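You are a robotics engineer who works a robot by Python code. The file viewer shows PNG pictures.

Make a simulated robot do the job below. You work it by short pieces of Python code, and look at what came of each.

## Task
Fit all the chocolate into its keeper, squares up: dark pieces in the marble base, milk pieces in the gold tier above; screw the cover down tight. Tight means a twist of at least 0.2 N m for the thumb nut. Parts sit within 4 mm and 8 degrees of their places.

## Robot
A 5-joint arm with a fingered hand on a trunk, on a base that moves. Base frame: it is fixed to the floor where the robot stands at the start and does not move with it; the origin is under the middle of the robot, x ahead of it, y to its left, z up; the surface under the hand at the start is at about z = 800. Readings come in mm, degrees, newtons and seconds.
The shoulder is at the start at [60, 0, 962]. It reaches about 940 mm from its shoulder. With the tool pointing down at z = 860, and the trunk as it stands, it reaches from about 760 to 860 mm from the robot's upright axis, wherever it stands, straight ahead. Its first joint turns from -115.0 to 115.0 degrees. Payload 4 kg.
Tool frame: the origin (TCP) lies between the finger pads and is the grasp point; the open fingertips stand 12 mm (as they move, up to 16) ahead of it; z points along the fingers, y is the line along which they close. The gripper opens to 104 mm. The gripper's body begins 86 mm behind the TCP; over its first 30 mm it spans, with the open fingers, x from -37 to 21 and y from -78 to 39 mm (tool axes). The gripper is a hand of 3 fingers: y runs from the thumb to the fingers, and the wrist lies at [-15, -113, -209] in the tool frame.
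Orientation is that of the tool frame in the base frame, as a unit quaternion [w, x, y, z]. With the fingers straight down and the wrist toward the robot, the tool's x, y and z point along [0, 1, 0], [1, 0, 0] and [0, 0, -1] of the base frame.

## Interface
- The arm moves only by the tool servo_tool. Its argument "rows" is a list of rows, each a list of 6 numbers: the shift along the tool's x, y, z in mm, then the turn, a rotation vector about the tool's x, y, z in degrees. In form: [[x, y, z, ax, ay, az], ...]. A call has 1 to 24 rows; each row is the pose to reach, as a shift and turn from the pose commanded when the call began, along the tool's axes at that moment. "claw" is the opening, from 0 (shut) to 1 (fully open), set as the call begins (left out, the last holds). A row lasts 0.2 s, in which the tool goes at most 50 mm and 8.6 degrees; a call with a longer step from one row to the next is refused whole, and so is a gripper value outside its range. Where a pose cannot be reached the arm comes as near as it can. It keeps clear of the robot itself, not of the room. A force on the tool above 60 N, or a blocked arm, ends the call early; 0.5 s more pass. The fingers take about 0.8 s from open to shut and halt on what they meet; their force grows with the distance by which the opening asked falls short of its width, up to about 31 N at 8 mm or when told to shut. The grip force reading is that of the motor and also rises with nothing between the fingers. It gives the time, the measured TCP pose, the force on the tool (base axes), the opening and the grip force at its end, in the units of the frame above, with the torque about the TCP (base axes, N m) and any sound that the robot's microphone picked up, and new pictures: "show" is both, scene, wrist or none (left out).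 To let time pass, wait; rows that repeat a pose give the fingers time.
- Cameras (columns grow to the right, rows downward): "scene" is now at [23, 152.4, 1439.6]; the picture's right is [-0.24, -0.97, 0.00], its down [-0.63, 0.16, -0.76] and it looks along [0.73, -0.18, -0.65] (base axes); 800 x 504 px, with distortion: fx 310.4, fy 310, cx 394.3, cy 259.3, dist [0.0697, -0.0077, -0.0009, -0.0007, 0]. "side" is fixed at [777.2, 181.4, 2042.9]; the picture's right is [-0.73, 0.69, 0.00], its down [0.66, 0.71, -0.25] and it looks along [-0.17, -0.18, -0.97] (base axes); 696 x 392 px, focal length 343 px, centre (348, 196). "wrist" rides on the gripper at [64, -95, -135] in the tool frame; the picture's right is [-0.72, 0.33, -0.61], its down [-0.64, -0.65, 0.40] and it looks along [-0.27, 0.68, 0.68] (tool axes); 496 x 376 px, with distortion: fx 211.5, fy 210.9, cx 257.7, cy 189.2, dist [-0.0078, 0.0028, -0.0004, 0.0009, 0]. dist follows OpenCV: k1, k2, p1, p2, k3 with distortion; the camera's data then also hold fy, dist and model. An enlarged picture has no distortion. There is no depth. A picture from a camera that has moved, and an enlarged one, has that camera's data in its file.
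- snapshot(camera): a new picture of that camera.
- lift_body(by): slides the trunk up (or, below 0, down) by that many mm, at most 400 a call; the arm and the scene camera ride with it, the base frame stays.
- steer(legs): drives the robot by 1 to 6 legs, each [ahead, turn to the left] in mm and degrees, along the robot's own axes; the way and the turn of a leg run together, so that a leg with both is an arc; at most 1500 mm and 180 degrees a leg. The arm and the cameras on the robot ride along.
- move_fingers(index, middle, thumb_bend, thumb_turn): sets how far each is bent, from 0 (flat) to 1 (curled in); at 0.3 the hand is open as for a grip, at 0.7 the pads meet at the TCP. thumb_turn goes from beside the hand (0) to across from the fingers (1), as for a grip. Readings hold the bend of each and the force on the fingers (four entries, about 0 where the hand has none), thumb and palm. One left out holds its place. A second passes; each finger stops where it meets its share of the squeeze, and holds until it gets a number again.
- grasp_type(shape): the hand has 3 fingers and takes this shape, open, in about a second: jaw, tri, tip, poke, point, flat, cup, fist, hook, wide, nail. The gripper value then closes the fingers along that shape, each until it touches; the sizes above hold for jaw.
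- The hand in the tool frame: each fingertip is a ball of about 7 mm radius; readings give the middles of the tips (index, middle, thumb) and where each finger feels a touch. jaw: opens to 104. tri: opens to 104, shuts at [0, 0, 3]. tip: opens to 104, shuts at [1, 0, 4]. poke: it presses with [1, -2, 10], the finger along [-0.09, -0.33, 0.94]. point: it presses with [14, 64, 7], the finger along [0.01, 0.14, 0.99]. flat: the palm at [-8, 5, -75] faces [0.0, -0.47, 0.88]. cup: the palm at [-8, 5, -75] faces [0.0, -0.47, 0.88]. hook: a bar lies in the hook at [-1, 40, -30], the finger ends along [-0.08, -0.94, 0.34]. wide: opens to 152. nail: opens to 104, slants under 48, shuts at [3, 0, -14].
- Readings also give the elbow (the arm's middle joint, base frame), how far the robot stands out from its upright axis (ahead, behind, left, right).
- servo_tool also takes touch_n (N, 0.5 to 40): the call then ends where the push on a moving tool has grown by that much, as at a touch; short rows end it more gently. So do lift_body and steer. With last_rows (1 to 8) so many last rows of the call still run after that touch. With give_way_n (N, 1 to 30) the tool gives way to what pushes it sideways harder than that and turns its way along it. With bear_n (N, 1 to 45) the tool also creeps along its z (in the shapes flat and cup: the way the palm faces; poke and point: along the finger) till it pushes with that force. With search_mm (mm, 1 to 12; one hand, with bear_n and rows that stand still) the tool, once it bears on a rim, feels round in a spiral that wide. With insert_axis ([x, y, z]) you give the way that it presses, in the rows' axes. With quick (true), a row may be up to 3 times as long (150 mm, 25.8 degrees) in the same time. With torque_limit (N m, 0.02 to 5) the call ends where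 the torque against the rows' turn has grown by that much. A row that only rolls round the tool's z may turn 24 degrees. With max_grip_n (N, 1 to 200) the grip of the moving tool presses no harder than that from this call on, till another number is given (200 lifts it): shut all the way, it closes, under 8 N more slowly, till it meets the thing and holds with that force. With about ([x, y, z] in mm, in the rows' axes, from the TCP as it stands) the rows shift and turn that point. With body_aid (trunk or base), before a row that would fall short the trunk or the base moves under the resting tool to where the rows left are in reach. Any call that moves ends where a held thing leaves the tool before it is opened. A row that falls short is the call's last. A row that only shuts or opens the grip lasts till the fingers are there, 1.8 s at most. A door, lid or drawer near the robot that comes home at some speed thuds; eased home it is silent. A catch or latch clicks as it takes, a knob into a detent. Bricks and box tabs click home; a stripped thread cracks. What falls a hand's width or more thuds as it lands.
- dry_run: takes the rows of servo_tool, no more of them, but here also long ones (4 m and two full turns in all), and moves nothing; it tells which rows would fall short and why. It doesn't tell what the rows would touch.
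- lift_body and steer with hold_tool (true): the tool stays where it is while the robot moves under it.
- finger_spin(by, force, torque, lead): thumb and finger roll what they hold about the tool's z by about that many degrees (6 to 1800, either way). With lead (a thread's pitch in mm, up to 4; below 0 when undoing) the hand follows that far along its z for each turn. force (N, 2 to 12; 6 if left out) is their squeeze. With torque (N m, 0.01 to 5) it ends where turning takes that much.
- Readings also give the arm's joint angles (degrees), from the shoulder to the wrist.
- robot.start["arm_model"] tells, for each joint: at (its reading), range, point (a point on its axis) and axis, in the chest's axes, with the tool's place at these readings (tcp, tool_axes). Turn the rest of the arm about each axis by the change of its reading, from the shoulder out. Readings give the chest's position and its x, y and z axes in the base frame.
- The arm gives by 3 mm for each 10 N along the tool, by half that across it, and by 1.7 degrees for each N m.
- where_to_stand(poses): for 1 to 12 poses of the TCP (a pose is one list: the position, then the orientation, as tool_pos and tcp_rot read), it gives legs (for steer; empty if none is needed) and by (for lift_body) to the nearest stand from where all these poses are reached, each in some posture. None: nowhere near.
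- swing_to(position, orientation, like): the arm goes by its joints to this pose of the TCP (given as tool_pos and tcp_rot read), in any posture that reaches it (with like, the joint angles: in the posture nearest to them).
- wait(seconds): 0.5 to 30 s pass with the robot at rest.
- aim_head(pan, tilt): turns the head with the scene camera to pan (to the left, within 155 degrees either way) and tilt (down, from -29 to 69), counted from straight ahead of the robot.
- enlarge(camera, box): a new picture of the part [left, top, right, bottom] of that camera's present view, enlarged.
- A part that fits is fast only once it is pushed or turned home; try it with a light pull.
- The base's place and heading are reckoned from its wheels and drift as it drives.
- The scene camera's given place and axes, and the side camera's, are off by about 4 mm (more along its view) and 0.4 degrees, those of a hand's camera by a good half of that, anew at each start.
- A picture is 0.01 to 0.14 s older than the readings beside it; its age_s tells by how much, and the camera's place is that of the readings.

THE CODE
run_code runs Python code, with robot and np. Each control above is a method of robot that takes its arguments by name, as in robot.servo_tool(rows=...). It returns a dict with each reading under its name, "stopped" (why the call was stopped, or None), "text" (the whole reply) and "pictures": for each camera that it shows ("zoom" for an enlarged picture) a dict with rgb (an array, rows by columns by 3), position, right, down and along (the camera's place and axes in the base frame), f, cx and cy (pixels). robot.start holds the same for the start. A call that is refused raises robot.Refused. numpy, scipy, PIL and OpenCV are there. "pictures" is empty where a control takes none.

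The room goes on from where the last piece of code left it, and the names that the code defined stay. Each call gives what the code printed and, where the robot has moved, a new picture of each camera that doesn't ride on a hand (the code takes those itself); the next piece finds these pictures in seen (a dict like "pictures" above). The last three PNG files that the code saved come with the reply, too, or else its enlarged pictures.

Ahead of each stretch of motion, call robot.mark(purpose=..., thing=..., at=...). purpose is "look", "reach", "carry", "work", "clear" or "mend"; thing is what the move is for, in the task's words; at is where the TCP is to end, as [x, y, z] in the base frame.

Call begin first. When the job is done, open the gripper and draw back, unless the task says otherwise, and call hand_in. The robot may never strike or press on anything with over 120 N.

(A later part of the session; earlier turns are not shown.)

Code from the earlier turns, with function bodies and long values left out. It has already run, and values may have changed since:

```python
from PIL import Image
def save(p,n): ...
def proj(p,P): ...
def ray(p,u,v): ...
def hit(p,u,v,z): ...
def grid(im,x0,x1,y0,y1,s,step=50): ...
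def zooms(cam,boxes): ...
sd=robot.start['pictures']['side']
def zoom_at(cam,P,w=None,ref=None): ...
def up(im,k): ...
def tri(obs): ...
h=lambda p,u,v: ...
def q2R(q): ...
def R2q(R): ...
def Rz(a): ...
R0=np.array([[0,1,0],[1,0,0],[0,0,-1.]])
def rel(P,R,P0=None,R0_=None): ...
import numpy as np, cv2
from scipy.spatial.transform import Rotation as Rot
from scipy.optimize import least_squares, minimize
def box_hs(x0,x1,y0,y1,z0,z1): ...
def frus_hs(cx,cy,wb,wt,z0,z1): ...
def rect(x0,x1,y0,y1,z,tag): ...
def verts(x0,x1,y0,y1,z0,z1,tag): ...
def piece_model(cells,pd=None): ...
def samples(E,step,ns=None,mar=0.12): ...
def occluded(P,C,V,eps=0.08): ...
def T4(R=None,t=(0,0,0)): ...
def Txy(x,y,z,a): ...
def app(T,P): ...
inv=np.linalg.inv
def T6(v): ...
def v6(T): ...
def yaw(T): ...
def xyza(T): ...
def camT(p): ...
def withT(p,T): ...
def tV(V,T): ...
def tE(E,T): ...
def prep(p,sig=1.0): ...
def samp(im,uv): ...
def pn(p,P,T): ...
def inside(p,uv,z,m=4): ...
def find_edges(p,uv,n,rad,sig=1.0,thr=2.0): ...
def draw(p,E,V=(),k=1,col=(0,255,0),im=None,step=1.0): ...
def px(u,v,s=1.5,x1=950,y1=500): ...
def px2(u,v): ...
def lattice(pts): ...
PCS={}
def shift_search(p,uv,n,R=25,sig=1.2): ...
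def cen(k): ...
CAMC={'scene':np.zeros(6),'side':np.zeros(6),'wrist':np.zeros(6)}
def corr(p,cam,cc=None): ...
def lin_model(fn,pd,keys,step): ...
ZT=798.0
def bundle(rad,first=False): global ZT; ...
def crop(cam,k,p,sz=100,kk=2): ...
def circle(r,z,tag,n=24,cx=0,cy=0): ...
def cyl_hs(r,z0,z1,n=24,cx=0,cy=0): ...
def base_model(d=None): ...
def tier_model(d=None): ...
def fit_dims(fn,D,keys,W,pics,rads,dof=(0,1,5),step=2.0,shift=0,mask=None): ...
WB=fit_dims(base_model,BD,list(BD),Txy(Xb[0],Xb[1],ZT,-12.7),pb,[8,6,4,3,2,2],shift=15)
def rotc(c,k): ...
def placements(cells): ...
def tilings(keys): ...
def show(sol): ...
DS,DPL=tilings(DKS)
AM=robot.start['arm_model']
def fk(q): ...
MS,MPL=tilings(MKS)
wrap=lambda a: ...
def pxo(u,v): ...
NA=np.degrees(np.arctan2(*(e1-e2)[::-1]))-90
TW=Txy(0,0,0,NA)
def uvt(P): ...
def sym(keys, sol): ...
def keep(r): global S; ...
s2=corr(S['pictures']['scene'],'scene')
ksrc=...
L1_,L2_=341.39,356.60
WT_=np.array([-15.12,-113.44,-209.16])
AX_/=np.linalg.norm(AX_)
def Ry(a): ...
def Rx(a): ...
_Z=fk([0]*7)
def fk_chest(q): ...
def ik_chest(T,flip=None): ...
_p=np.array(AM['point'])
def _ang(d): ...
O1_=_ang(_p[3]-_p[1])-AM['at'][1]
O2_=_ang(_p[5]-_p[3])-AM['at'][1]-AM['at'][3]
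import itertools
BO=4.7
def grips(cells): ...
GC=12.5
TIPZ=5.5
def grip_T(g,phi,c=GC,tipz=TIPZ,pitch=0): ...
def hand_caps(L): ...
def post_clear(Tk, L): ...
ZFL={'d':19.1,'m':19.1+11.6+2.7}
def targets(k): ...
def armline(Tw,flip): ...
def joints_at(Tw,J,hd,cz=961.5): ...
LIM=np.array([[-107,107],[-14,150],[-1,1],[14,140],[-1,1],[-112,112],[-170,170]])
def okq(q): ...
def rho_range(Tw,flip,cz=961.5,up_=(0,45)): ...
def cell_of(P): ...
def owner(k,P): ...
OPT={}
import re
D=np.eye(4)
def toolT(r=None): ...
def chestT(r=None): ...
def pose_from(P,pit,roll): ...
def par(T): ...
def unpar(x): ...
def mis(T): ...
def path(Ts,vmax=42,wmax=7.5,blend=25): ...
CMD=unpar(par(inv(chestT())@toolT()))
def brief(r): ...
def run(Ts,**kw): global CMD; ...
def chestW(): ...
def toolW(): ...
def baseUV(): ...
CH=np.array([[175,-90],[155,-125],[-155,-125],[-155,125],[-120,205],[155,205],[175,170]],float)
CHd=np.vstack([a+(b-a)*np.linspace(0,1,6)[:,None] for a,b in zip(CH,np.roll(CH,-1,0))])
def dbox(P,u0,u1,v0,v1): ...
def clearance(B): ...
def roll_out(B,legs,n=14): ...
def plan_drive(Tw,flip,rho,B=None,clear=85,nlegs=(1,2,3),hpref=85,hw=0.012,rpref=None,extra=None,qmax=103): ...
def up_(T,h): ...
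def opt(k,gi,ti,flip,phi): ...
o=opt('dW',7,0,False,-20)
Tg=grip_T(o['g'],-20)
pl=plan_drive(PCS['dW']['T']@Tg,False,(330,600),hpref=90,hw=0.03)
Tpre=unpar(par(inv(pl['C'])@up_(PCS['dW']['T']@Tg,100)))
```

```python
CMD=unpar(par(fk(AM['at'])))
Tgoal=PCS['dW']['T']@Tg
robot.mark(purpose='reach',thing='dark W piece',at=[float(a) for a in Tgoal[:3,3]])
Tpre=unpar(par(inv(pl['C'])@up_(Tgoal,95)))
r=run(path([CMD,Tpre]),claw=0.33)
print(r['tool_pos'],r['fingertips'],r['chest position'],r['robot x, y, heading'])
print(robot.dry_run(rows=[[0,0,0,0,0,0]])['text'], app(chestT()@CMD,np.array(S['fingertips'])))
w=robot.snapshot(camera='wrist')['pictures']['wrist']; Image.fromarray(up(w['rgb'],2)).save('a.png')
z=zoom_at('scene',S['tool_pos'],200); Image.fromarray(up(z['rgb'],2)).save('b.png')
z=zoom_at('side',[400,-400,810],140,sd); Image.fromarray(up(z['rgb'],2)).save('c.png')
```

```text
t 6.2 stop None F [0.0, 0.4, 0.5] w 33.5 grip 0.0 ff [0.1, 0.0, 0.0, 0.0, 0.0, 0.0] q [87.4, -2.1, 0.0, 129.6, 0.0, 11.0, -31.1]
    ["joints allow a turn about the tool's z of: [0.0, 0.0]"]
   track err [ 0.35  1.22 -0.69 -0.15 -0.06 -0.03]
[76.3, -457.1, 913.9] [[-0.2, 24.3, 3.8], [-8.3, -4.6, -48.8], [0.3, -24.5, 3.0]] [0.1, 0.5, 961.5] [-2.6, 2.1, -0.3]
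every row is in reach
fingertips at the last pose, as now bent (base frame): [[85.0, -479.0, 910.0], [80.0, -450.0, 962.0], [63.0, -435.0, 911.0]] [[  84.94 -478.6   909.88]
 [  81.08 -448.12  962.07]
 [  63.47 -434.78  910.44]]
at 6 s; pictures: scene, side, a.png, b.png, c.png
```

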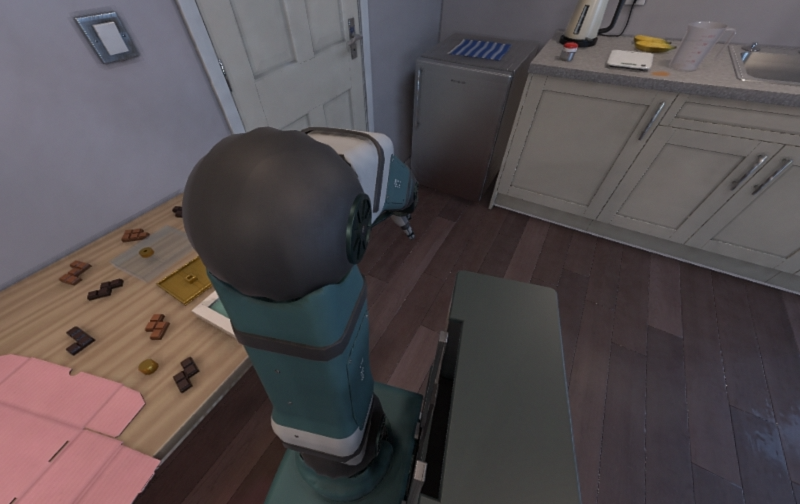

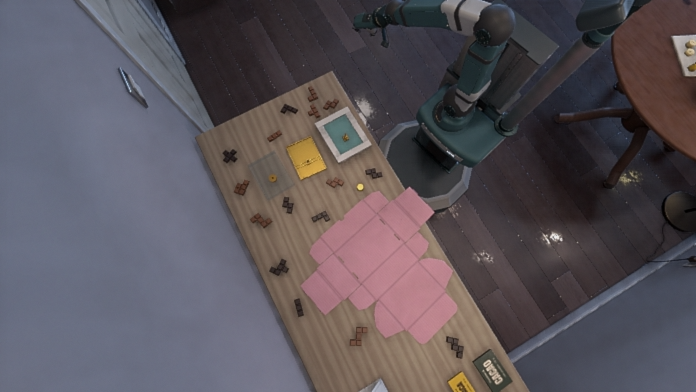

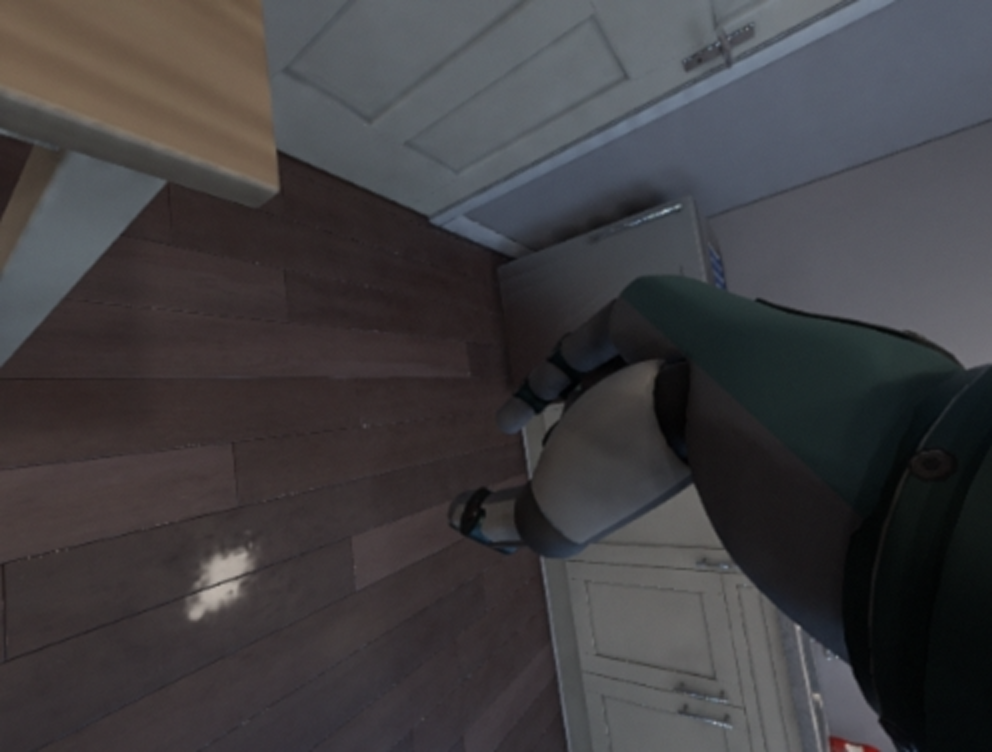

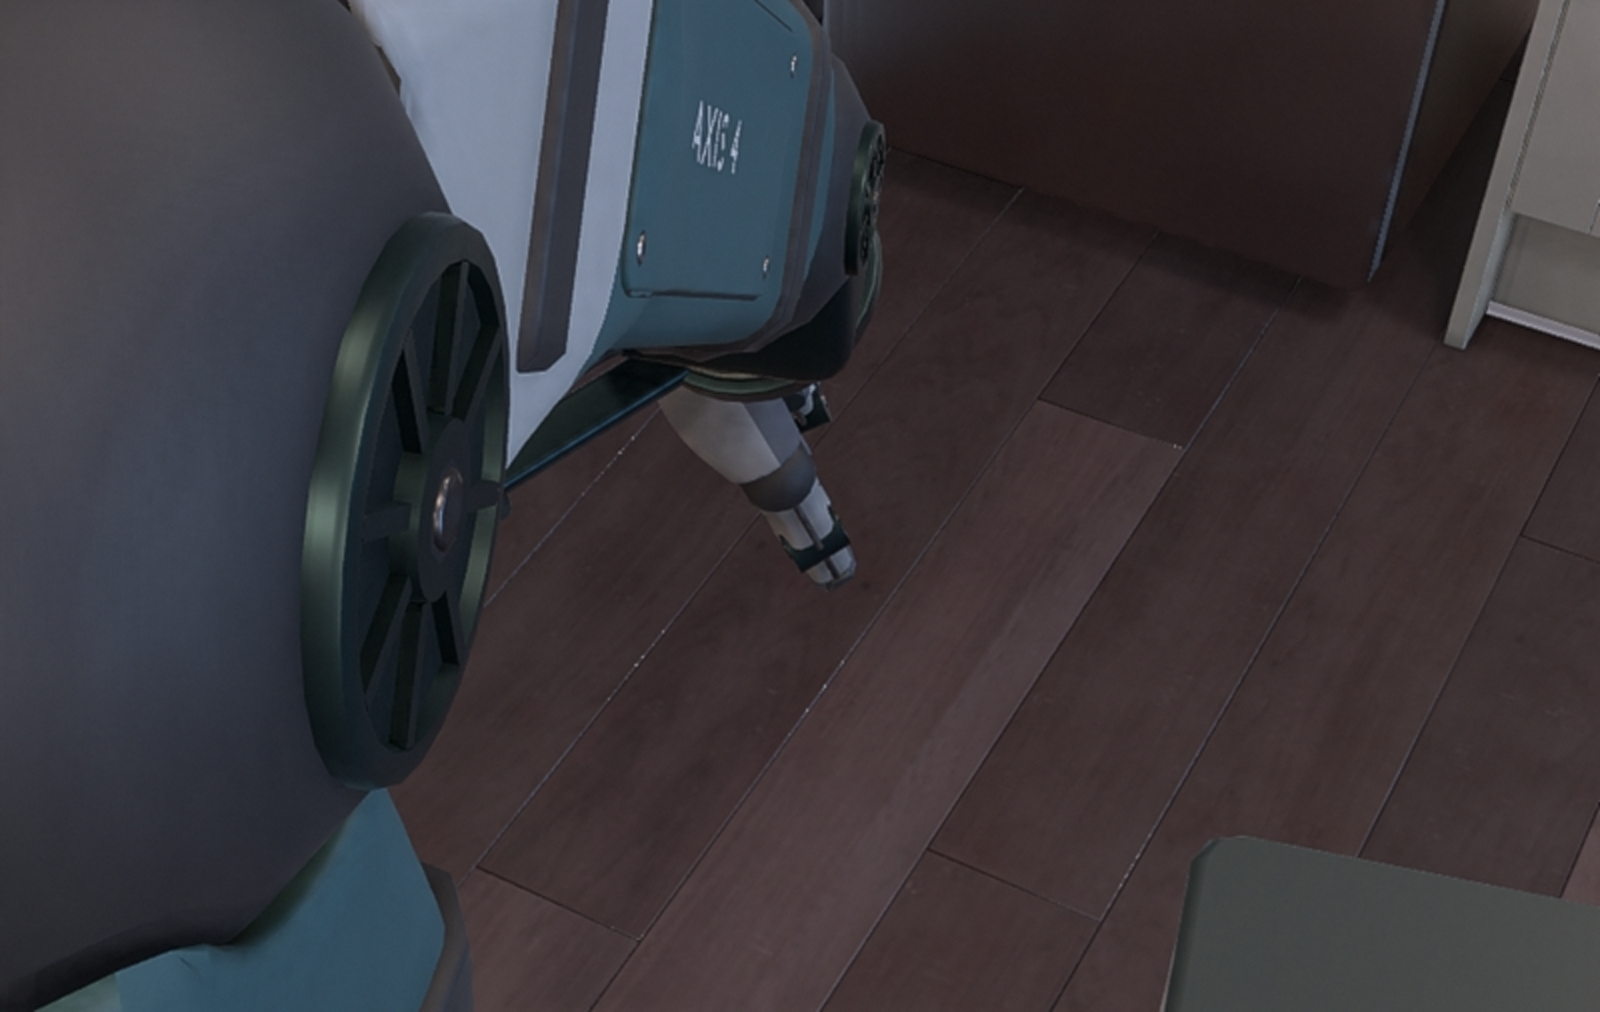

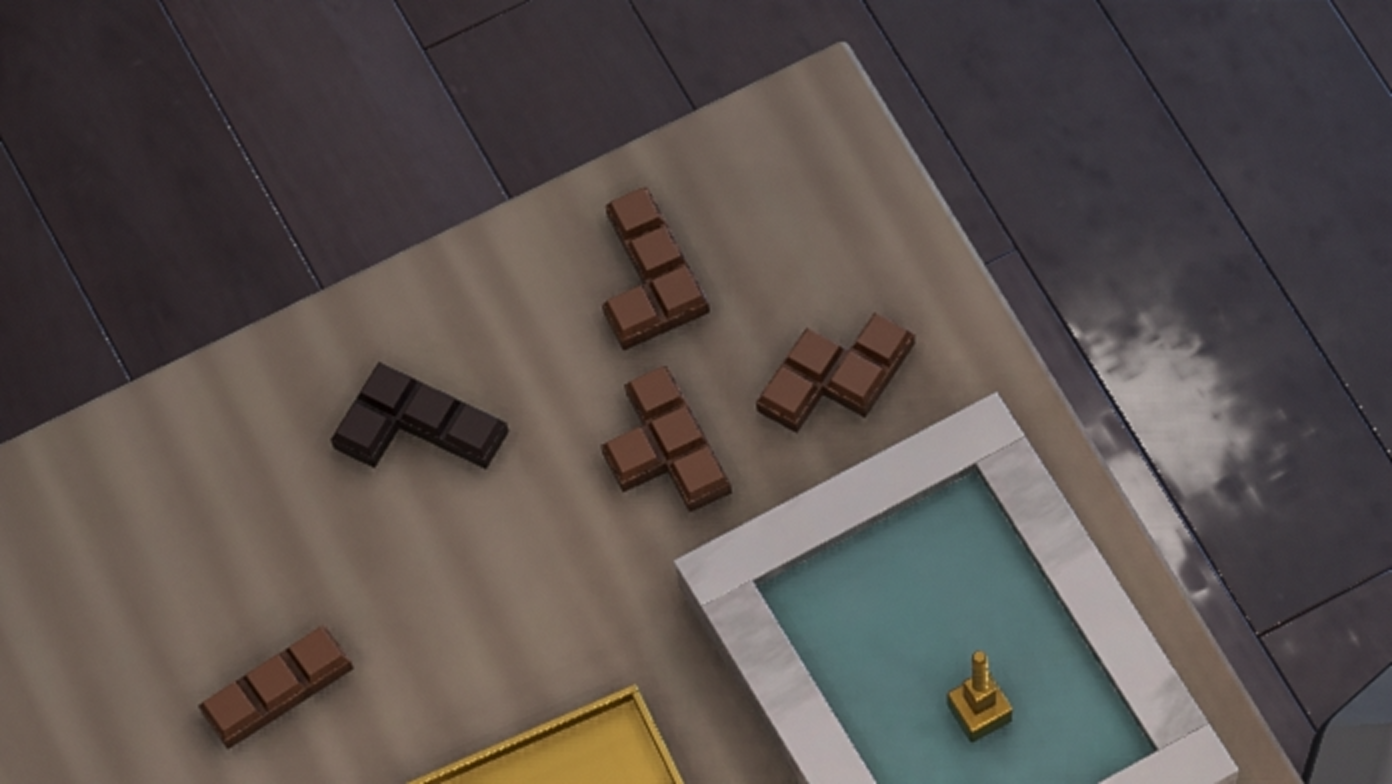

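```python
def pic(p,cam):
    pc=corr(p,cam); return pc if cam=='side' else withT(pc,D@camT(pc))
def caps_occ(P,C,caps):
    occ=np.zeros(len(P),bool); d=C-P; L=np.linalg.norm(d,axis=1,keepdims=True); d=d/L
    for a,b,r in caps:
        a=np.array(a,float); b=np.array(b,float)
        for s in np.linspace(0,1,max(2,int(np.linalg.norm(b-a)/r*2.5))):
            c=a+s*(b-a); t=np.clip(((c-P)*d).sum(1),0,L[:,0]); occ|=np.linalg.norm(P+t[:,None]*d-c,axis=1)<r
    return occ
def hand_now():
    f=np.array(S['fingertips']); T=toolW()
    c=[(f[0],f[0]+[0,9,-20],9),(f[0]+[0,9,-20],(4,38,-55),12),(f[2],f[2]+[0,-12,-18],9),(f[2]+[0,-12,-18],(0,-45,-45),12),((0,-40,-52),(0,-30,-85),21),
       (f[1],(-11,12,-30),10),((-11,12,-30),(-13,32,-30),11),((-8,25,-75),(-12,-50,-150),30),((-12,-50,-150),(-15,-113,-209),45),((64,-95,-135),(0,-70,-150),0.1)]
    return [(app(T,a),app(T,b),r) for a,b,r in c[:-1]]
def pm(k,T=None):
    E,V=piece_model(PCS[k]['cells']); E=[e for e in E if e[2]!='foot']
    return (E,V) if T is None else (tE(E,T),tV(V,T))
def views(cam,P,zoom=4,margin=12):
    p0=pic(robot.snapshot(camera=cam)['pictures'][cam],cam); H,W=p0['rgb'].shape[:2]
    uv,z=proj(p0,P); uv=uv[z>0]; lo=np.maximum(uv.min(0)-margin,0); hi=np.minimum(uv.max(0)+margin,[W,H])
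    w,h_=W/zoom,H/zoom; out=[]
    if (hi<=lo).any(): return p0,[]
    nx=max(1,int(np.ceil((hi[0]-lo[0])/w-0.05))); ny=max(1,int(np.ceil((hi[1]-lo[1])/h_-0.05)))
    for i in range(nx):
        for j in range(ny):
            cx=(lo[0]+hi[0])/2+(i-(nx-1)/2)*w*0.96; cy=(lo[1]+hi[1])/2+(j-(ny-1)/2)*h_*0.96
            l=np.clip(cx-w/2,0,W-w); t=np.clip(cy-h_/2,0,H-h_)
            if not((uv[:,0]>l-margin)&(uv[:,0]<l+w+margin)&(uv[:,1]>t-margin)&(uv[:,1]<t+h_+margin)).any(): continue
            out.append(pic(robot.enlarge(camera=cam,box=[int(l),int(t),int(l+w),int(t+h_)])['pictures']['zoom'],cam))
    return p0,out
def grads(p,sig):
    key='G%g'%sig
    if key not in p:
        im=prep(p,sig); p[key]=(np.ascontiguousarray(np.gradient(im,axis=1)),np.ascontiguousarray(np.gradient(im,axis=0)))
    return p[key]
def vis_of(P,W,V,p,occ=(),caps=()):
    Pw=app(W,P); v=~occluded(P,app(inv(W),p['position']),V)
    if len(occ): v&=~occluded(Pw,p['position'],occ,eps=-0.3)
    if len(caps): v&=~caps_occ(Pw,p['position'],caps)
    return v
def coarse(E,V,W,pics,rxy,ryaw,sxy=1.0,syaw=1.5,occ=(),caps=(),sig=None,step=3.0,rz=(0,)):
    P,T,G,_=samples(E,step); v=vis_of(P,W,V,pics[0],occ,caps); P=P[v]; T=T[v]; c=P.mean(0)
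    if len(P)>220: i=np.linspace(0,len(P)-1,220).astype(int); P=P[i]; T=T[i]
    g=np.arange(-rxy,rxy+1e-6,sxy); dd=np.stack(np.meshgrid(g,g,np.array(rz,float)),-1).reshape(-1,3); best=(-1,)
    for a in np.arange(-ryaw,ryaw+1e-6,syaw):
        Wa=W@T4(None,c)@T4(Rz(a))@T4(None,-c); Pw=app(Wa,P); Tw=T@Wa[:3,:3].T; Q=Pw[None]+(dd@W[:3,:3].T)[:,None]
        sc_=np.zeros(Q.shape[:2],np.float32); cnt=np.zeros(Q.shape[:2],np.float32)
        for p in pics:
            uv0,n,z=pn(p,Pw,Tw); s_=sig or max(0.8,round(0.45*sxy*p['f']/np.median(z),1)); gx,gy=grads(p,s_)
            uv,z=proj(p,Q); ok=inside(p,uv.reshape(-1,2),z.reshape(-1),2).reshape(z.shape)
            sc_+=np.sqrt(s_*np.linalg.norm(samp(gx,uv)*n[None,:,:1]+samp(gy,uv)*n[None,:,1:],axis=-1))*ok; cnt+=ok
        s=(sc_/np.maximum(cnt,1)).sum(1)/np.maximum((cnt>0).sum(1),0.5*len(P)); i=s.argmax()
        if s[i]>best[0]: best=(s[i],T4(None,W[:3,:3]@dd[i])@Wa,s[i]/np.median(s))
    return best[1],best[2]
def refine(E,V,W,pics,dof=(0,1,5),rads=(1.0,0.6,0.4),occ=(),caps=(),step=1.2,prior=None,info=None):
    P,T,G,_=samples(E,step); c=P.mean(0); W0=W; vcache={}
    for rad in rads:
        M=[]
        for p in pics:
            key=tuple(p['position'].round(1))
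            if key not in vcache: vcache[key]=vis_of(P,W,V,p,occ,caps)
            v=vcache[key]; uv,n,z=pn(p,app(W,P[v]),T[v]@W[:3,:3].T); ins=inside(p,uv,z,6)
            if ins.sum()<5: continue
            ppm=p['f']/np.median(z[ins]); off,g,ok=find_edges(p,uv[ins],n[ins],max(1.5,round(rad*ppm*2)/2),0.7,1.5)
            M.append((p,P[v][ins][ok],(uv[ins]+off[:,None]*n[ins])[ok],n[ins][ok],np.sqrt(np.minimum(g[ok],12)/12)/ppm,ins.sum()))
        def pose(x):
            v=np.zeros(6); v[list(dof)]=x; return W@T4(None,c)@T6(v)@T4(None,-c)
        def f(x):
            Wx=pose(x); r=[((proj(p,app(Wx,P_))[0]-q)*n).sum(1)*w for p,P_,q,n,w,_ in M]
            if prior is not None: r.append(v6(T4(None,-c)@inv(W0)@Wx@T4(None,c))*0.05/np.array(prior))
            return np.concatenate(r)
        s=least_squares(f,np.zeros(len(dof)),loss='cauchy',f_scale=max(0.08,rad/4)); W=pose(s.x)
    nin=(np.abs(s.fun)<0.12).sum(); ntot=sum(m[5] for m in M)
    if info is not None: info.update(inl=nin/ntot,n=int(ntot),med=float(np.median(np.abs(s.fun))))
    return W
def locate(k,pics,W=None,rxy=4,ryaw=3,dof=(0,1,5),occ=(),caps=(),quiet=False,**kw):
    E,V=pm(k); W0=PCS[k]['T'] if W is None else W; W=W0; q=0
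    if rxy>6: W,q=coarse(E,V,W,pics,rxy,ryaw,1.5,2.0,occ,caps); rxy=2; ryaw=2
    if rxy: W,q=coarse(E,V,W,pics,rxy,ryaw,0.5,1.0,occ,caps)
    inf={}; W=refine(E,V,W,pics,dof,occ=occ,caps=caps,info=inf,**kw); c=np.r_[np.mean(PCS[k]['cells'],0)*20,6]
    if not quiet: print('  ',k,'moved',app(W,c)-app(W0,c),'rot',v6(inv(W0)@W)[3:],'q %.2f inl %.2f n %d'%(q,inf['inl'],inf['n']))
    return W
def overlay(cam,P,models,name='a.png',k=2,margin=20,caps=(),step=1.5):
    p0=pic(robot.snapshot(camera=cam)['pictures'][cam],cam); H,W=p0['rgb'].shape[:2]
    uv,z=proj(p0,P); lo=np.clip(uv.min(0)-margin,0,[W-20,H-20]); hi=np.clip(uv.max(0)+margin,20,[W,H])
    p=pic(robot.enlarge(camera=cam,box=[int(lo[0]),int(lo[1]),int(hi[0]),int(hi[1])])['pictures']['zoom'],cam)
    im=up(p['rgb'],k).copy(); Vall=[v for E,V,c in models for v in V]
    for E,V,c in models: draw(p,E,Vall,k,c,im,step)
    if name: Image.fromarray(im).save(name)
    return im
def bbox(k,T=None):
    T=PCS[k]['T'] if T is None else T
    return app(T,np.array([[i*20+a,j*20+b,z] for i,j in PCS[k]['cells'] for a in(-10,10) for b in(-10,10) for z in(0,12)]))
for k in ('mT','mL','mS2','dL2'):
    p0,ps=views('side',bbox(k),6); PCS[k]['T']=locate(k,ps,rxy=8,ryaw=4)
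wc=pic(w,'wrist'); print('corner',uvt(hit(wc,279/2,189/2,ZT)),'leg',[uvt(hit(wc,u/2,v/2,z)) for u,v,z in ((166,181,760),(62,152,760))])
r=keep(robot.steer(legs=pl['legs'])); brief(r); print(r['robot x, y, heading'],baseUV(),pl['end']); print(v6(inv(CMD)@inv(chestT())@toolT()))
p0,ps=views('wrist',bbox('dW'),2,40); Image.fromarray(draw(p0,*pm('dW',PCS['dW']['T']),2)).save('a.png')
```

```text
mT moved [-0.93 -0.39  0.  ] rot [ 0.   0.  -2.2] q 1.44 inl 0.59 n 419
   mL moved [-1.08  0.35  0.  ] rot [ 0.    0.   -2.82] q 1.43 inl 0.58 n 418
   mS2 moved [-0.04  0.03  0.  ] rot [ 0.    0.   -0.12] q 1.45 inl 0.48 n 435
   dL2 moved [-0.11  0.01  0.  ] rot [ 0.    0.   -0.17] q 1.58 inl 0.47 n 450
corner [ 348.7  -410.68] leg [array([ 355.78, -371.61]), array([ 354.08, -332.48])]
  t 12.6 stop None F [0.2, 0.2, -0.5] w 33.5 grip 0.0 ff [0.0, 0.0, 0.0, 0.1, 0.0, 0.1] q [87.5, -2.0, 0.0, 129.7, 0.0, 10.9, -31.2]
[191.9, 602.3, 79.6] [ 37.98 628.23  93.51] [ 32.69 625.96  93.95]
[-0.15  0.17 -0.95 -0.14 -0.06  0.01]
at 13 s; pictures: scene, side, a.png
```

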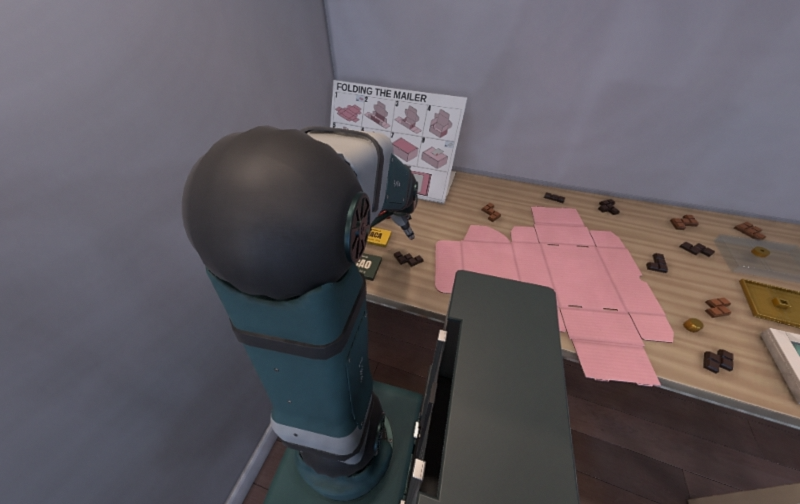

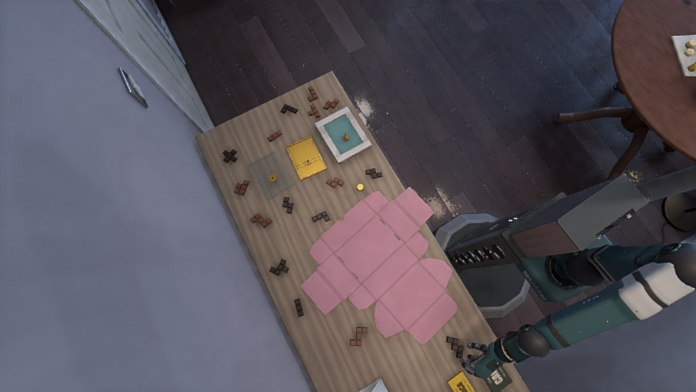

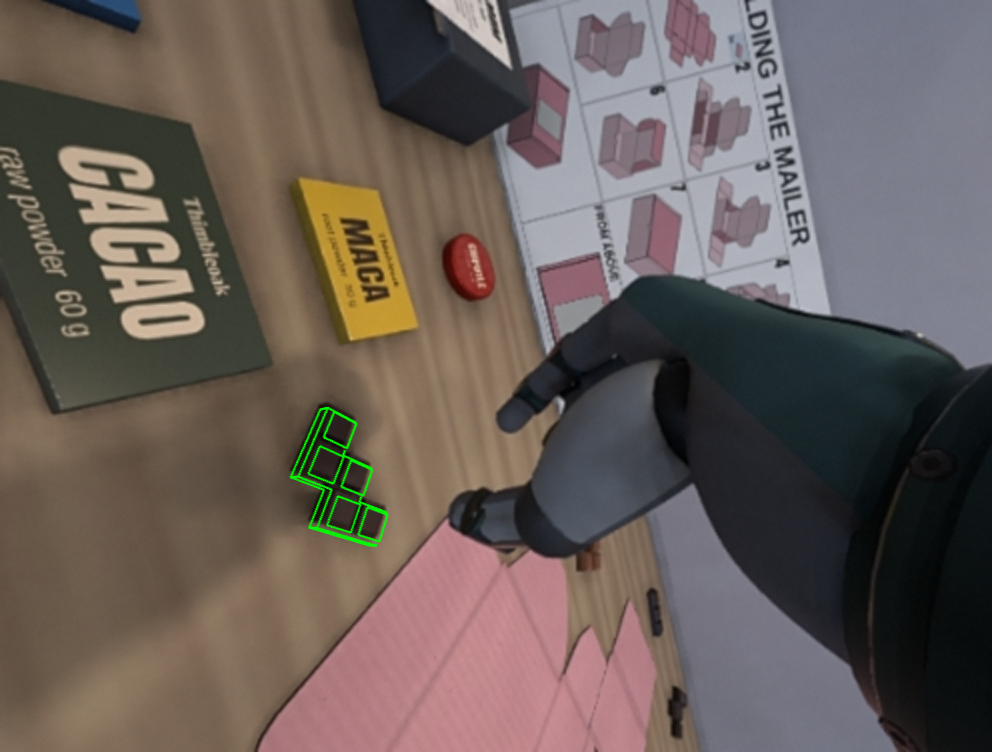

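```python
caps=hand_now()
for k in ('dW','mZ1','dI','dF','dL1','dS2','mS1'):
    p0,ps=views('scene',bbox(k),6); locate(k,ps,rxy=9,ryaw=2)
p0,ps=views('wrist',bbox('dW'),5); print(len(ps))
Ww=locate('dW',ps,rxy=8,ryaw=2,caps=caps)
Ww4=locate('dW',ps,W=Ww,rxy=0,dof=(0,1,2,5),caps=caps,rads=(.6,.4,.4))
Ww6=locate('dW',ps,W=Ww4,rxy=0,dof=(0,1,2,3,4,5),caps=caps,rads=(.6,.4,.4))
overlay('wrist',bbox('dW',Ww),[(*pm('dW',Ww4),(0,255,0))],'a.png',margin=8)
f=app(toolW(),np.array(S['fingertips']))
p=pic(zoom_at('wrist',(f[0]+f[2])/2,120),'wrist'); im=up(p['rgb'],3).copy()
for c in f:
    uv,z=proj(p,c); cv2.circle(im,tuple((uv*3+1).astype(int)),int(7*p['f']/z*3),(0,255,0),1,cv2.LINE_AA)
Image.fromarray(im).save('b.png')
```

```text
dW moved [4.51 2.65 0.  ] rot [0.   0.   0.03] q 1.86 inl 0.79 n 462
   mZ1 moved [4.18 2.69 0.  ] rot [ 0.    0.   -0.01] q 1.67 inl 0.86 n 448
   dI moved [3.9  2.86 0.  ] rot [0.   0.   0.16] q 1.42 inl 0.62 n 300
   dF moved [4.16 2.83 0.  ] rot [ 0.    0.   -0.14] q 1.56 inl 0.50 n 438
   dL1 moved [4.07 3.02 0.  ] rot [0.   0.   0.13] q 1.72 inl 0.48 n 362
   dS2 moved [4.44 2.86 0.  ] rot [ 0.    0.   -0.05] q 2.01 inl 0.63 n 370
   mS1 moved [4.23 2.98 0.  ] rot [0.   0.   0.01] q 1.91 inl 0.61 n 411
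2
   dW moved [1.33 2.71 0.  ] rot [0.   0.   0.17] q 2.22 inl 0.73 n 507
   dW moved [ 0.22 -0.14 -0.46] rot [ 0.    0.   -0.07] q 0.00 inl 0.71 n 506
   dW moved [-0.15  0.1   0.22] rot [ 0.78 -0.05  0.21] q 0.00 inl 0.78 n 508
at 13 s; pictures: a.png, b.png
```

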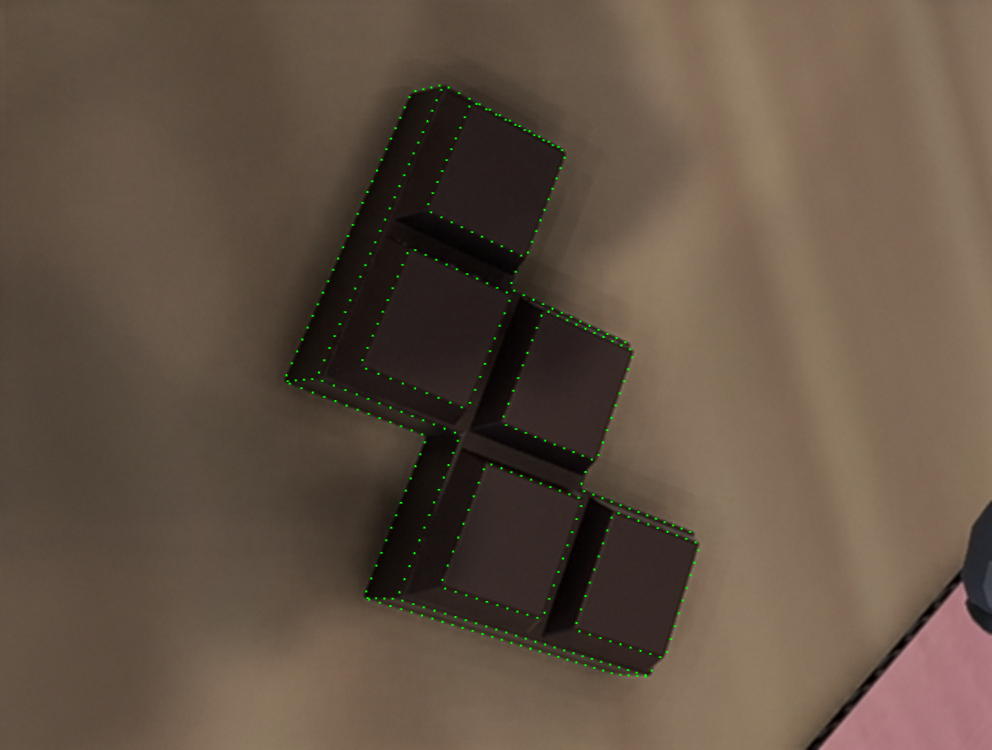

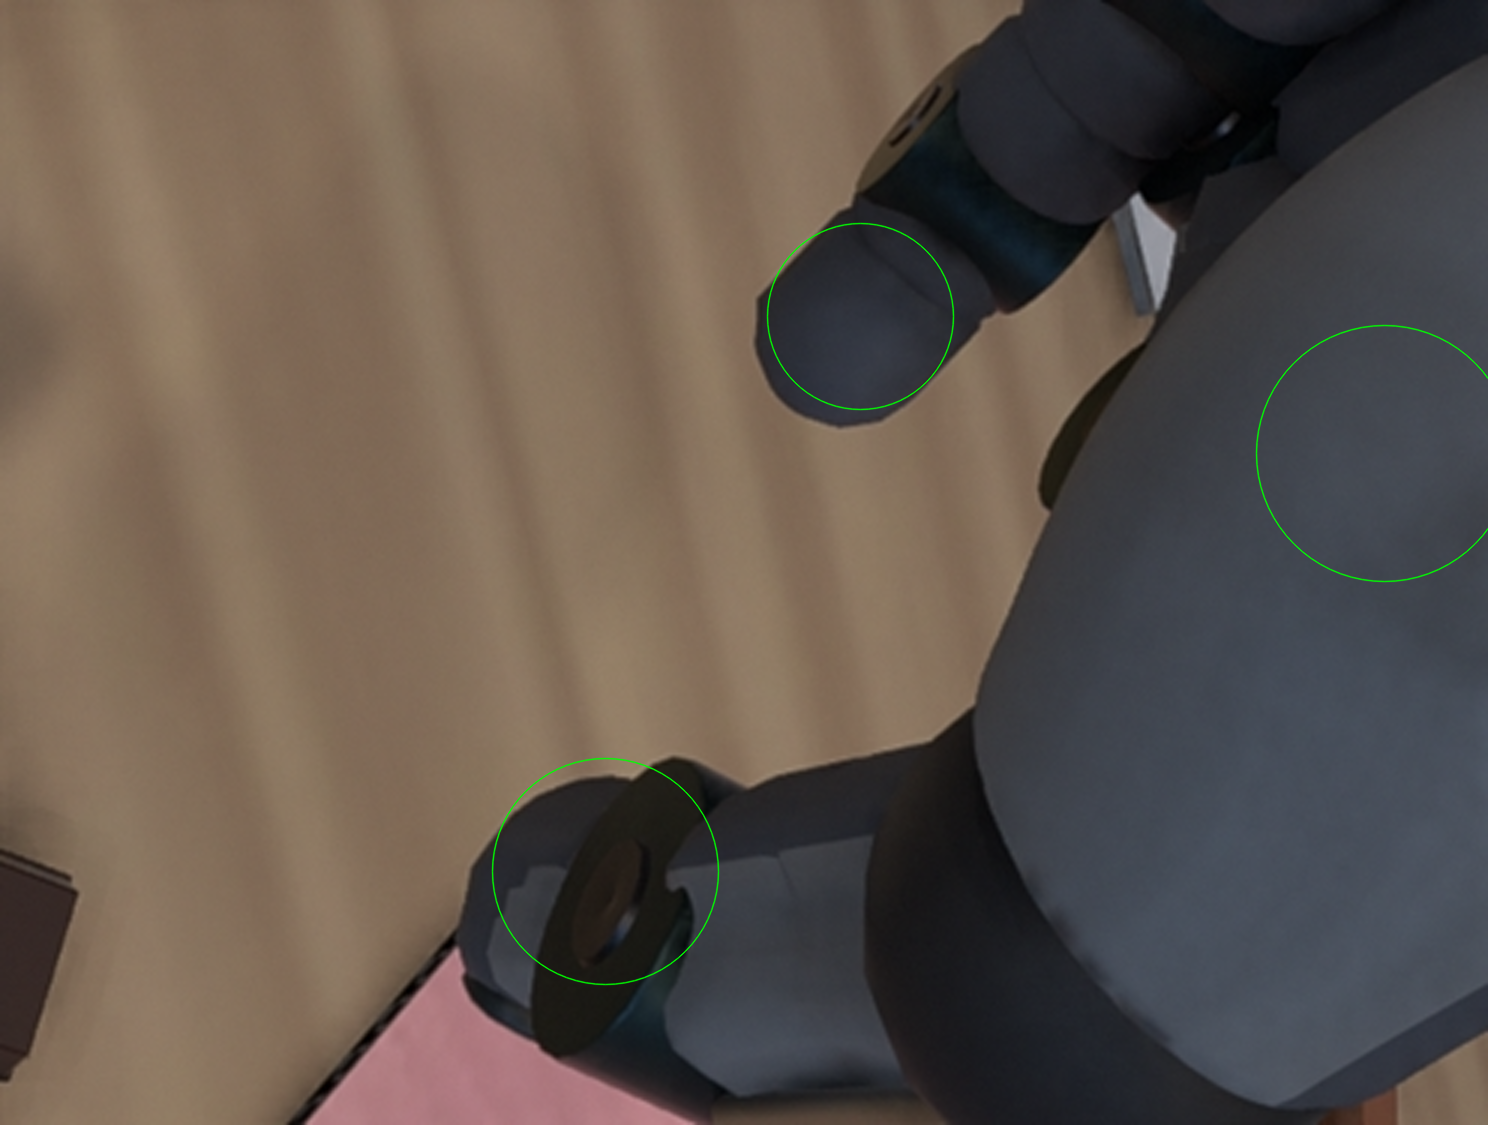

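```python
def tip_fit(i,R,a0,a1,name=None):
    c=app(toolW(),np.array(S['fingertips'][i])); p=pic(zoom_at('wrist',c,83),'wrist')
    ang=np.radians(np.linspace(a0,a1,50)); uv,z=proj(p,c); rp=R*p['f']/z; n=np.stack([np.cos(ang),np.sin(ang)],1); cc=uv.copy()
    for rad in (16,6,3):
        off,g,ok=find_edges(p,cc+rp*n,n,rad,1.0,4); q=(cc+(rp+off[:,None])*n)[ok]
        dirs=np.array([ray(p,*a) for a in q]); L=np.linalg.norm(c-p['position']); Tc=camT(p)
        def f(x):
            cx=c+Tc[:3,:2]@x[:2]-p['position']; return np.linalg.norm(np.cross(dirs,cx),axis=1)-x[2]
        s=least_squares(lambda x:np.r_[f(x),(x[2]-R)*0.3],[0,0,R],loss='cauchy',f_scale=0.1); cc=proj(p,c+Tc[:3,:2]@s.x[:2])[0]; rp=s.x[2]*p['f']/z
    im=up(p['rgb'],2).copy()
    for a in q: cv2.circle(im,tuple((a*2).astype(int)),1,(0,255,0),-1)
    return s.x,np.median(np.abs(s.fun)),im
x,e,im1=tip_fit(0,7.1,35,185); print(x,e)
x2,e,im2=tip_fit(2,8.2,165,275); print(x2,e)
Image.fromarray(np.hstack([im1,im2])).save('b.png')
CAMC['wrist'][:2]-=x[:2]
p0,ps=views('wrist',bbox('dW'),5)
Ww4=locate('dW',ps,W=Ww,rxy=3,dof=(0,1,2,5),caps=caps,rads=(.8,.5,.4,.4)); print(xyza(Ww4),xyza(PCS['dW']['T']),CAMC)
```

```text
[-1.05  1.31  6.86] 0.04696614277759448
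[0.13 3.4  8.98] 0.028961547259489073
   dW moved [1.24 0.65 0.6 ] rot [ 0.    0.   -0.07] q 2.47 inl 0.68 n 504
[662.37 612.18 801.31  34.52] [659.85 608.8  800.71  34.42] {'scene': array([ 2.02,  2.56,  2.35,  0.06, -0.12, -0.13]), 'side': array([ 0.01,  0.4 , -2.11,  0.04,  0.24, -0.11]), 'wrist': array([ 0.86, -2.07, -1.09, -0.02,  0.17,  0.18])}
at 13 s; pictures: b.png
```

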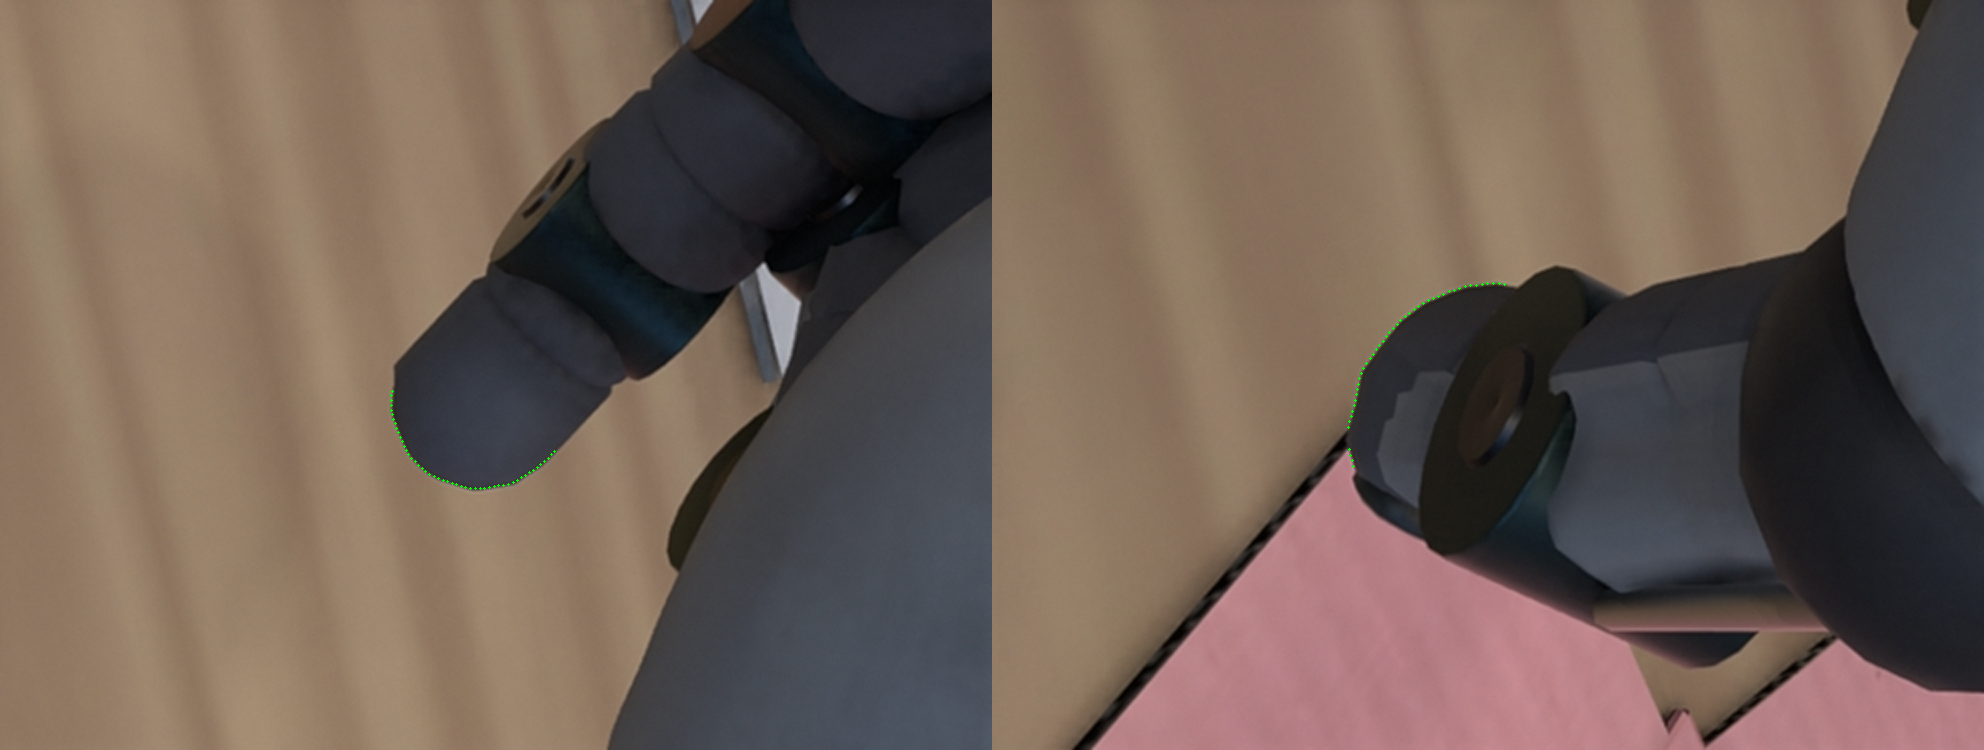

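```python
CAMC['wrist'][2]=1.1
p0,ps=views('wrist',bbox('dW'),5)
Ww=locate('dW',ps,W=Ww4,rxy=3,dof=(0,1,2,5),caps=caps,rads=(.8,.5,.4,.4)); print(xyza(Ww))
from scipy.optimize import brentq
TIPZ=3.8; GC=12.2
def grip2(g):
    # thumb ball is 1.2 mm larger than the index ball
    d=(g['b']-g['a'])/g['L']; g=dict(g)
    if g['kind']=='flat': g['a']=g['a']-0.9*d
    else: g['a']=g['a']-0.9*np.sign(d)
    g['L']=np.linalg.norm(g['b']-g['a']); return g
def solve_phi(Wp,g,c=None):
    Ci=inv(chestW()); f=lambda ph:mis(Ci@Wp@grip_T(g,ph,c or GC,TIPZ))
    ph=brentq(f,-50,50); return ph,Wp@grip_T(g,ph,c or GC,TIPZ)
def aim(Tw,comp=True):
    """chest-frame command that brings the measured tool to Tw"""
    Td=inv(chestW())@Tw
    if comp:
        M=inv(chestT())@toolT(); Td=T4(CMD[:3,:3]@M[:3,:3].T@Td[:3,:3],Td[:3,3]+CMD[:3,3]-M[:3,3])
    return Td
def snap(Tc): return unpar(par(Tc))
g=grip2(o['g']); ph,Tgoal=solve_phi(Ww,g); print(ph,g)
r=run(path([CMD,snap(aim(up_(Tgoal,17)))]))
caps=hand_now(); p0,ps=views('wrist',bbox('dW',Ww),5)
Ww2=locate('dW',ps,W=Ww,rxy=2,dof=(0,1,2,5),caps=caps,rads=(.8,.5,.4,.4)); print(xyza(Ww2))
print('tips in piece',app(inv(Ww2)@toolW(),np.array(S['fingertips'])))
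im=overlay('wrist',bbox('dW',Ww2),[(*pm('dW',Ww2),(0,255,0))],'a.png',margin=25)
z=zoom_at('scene',S['tool_pos'],100); Image.fromarray(up(z['rgb'],1.5)).save('b.png')
```

```text
dW moved [ 1.71 -0.58 -1.15] rot [ 0.    0.   -0.02] q 2.27 inl 0.69 n 504
[664.08 611.59 800.15  34.5 ]
-19.004966570542145 {'a': array([-35.6,  -4.4]), 'b': array([ -5.3, -14.7]), 'kind': 'corner', 'L': np.float64(32.002812376414674), 'off': np.float64(6.933158554889191)}
  t 13.7 stop None F [0.4, 0.3, -0.5] w 33.5 grip 0.1 ff [0.1, 0.0, 0.0, 0.1, 0.1, 0.1] q [87.0, 7.6, 0.0, 134.9, 0.0, -3.7, -30.0]
    ["joints allow a turn about the tool's z of: [0.0, 0.0]"]
   track err [ 0.84  1.21  1.16 -0.2  -0.17  0.02]
   dW moved [-0.09  0.31 -0.13] rot [0.   0.   0.08] q 2.27 inl 0.74 n 301
[663.96 611.92 800.02  34.58]
tips in piece [[  3.35 -17.73  28.78]
 [-20.96   0.71  81.09]
 [-42.6   -1.29  29.32]]
at 14 s; pictures: scene, side, a.png, b.png
```

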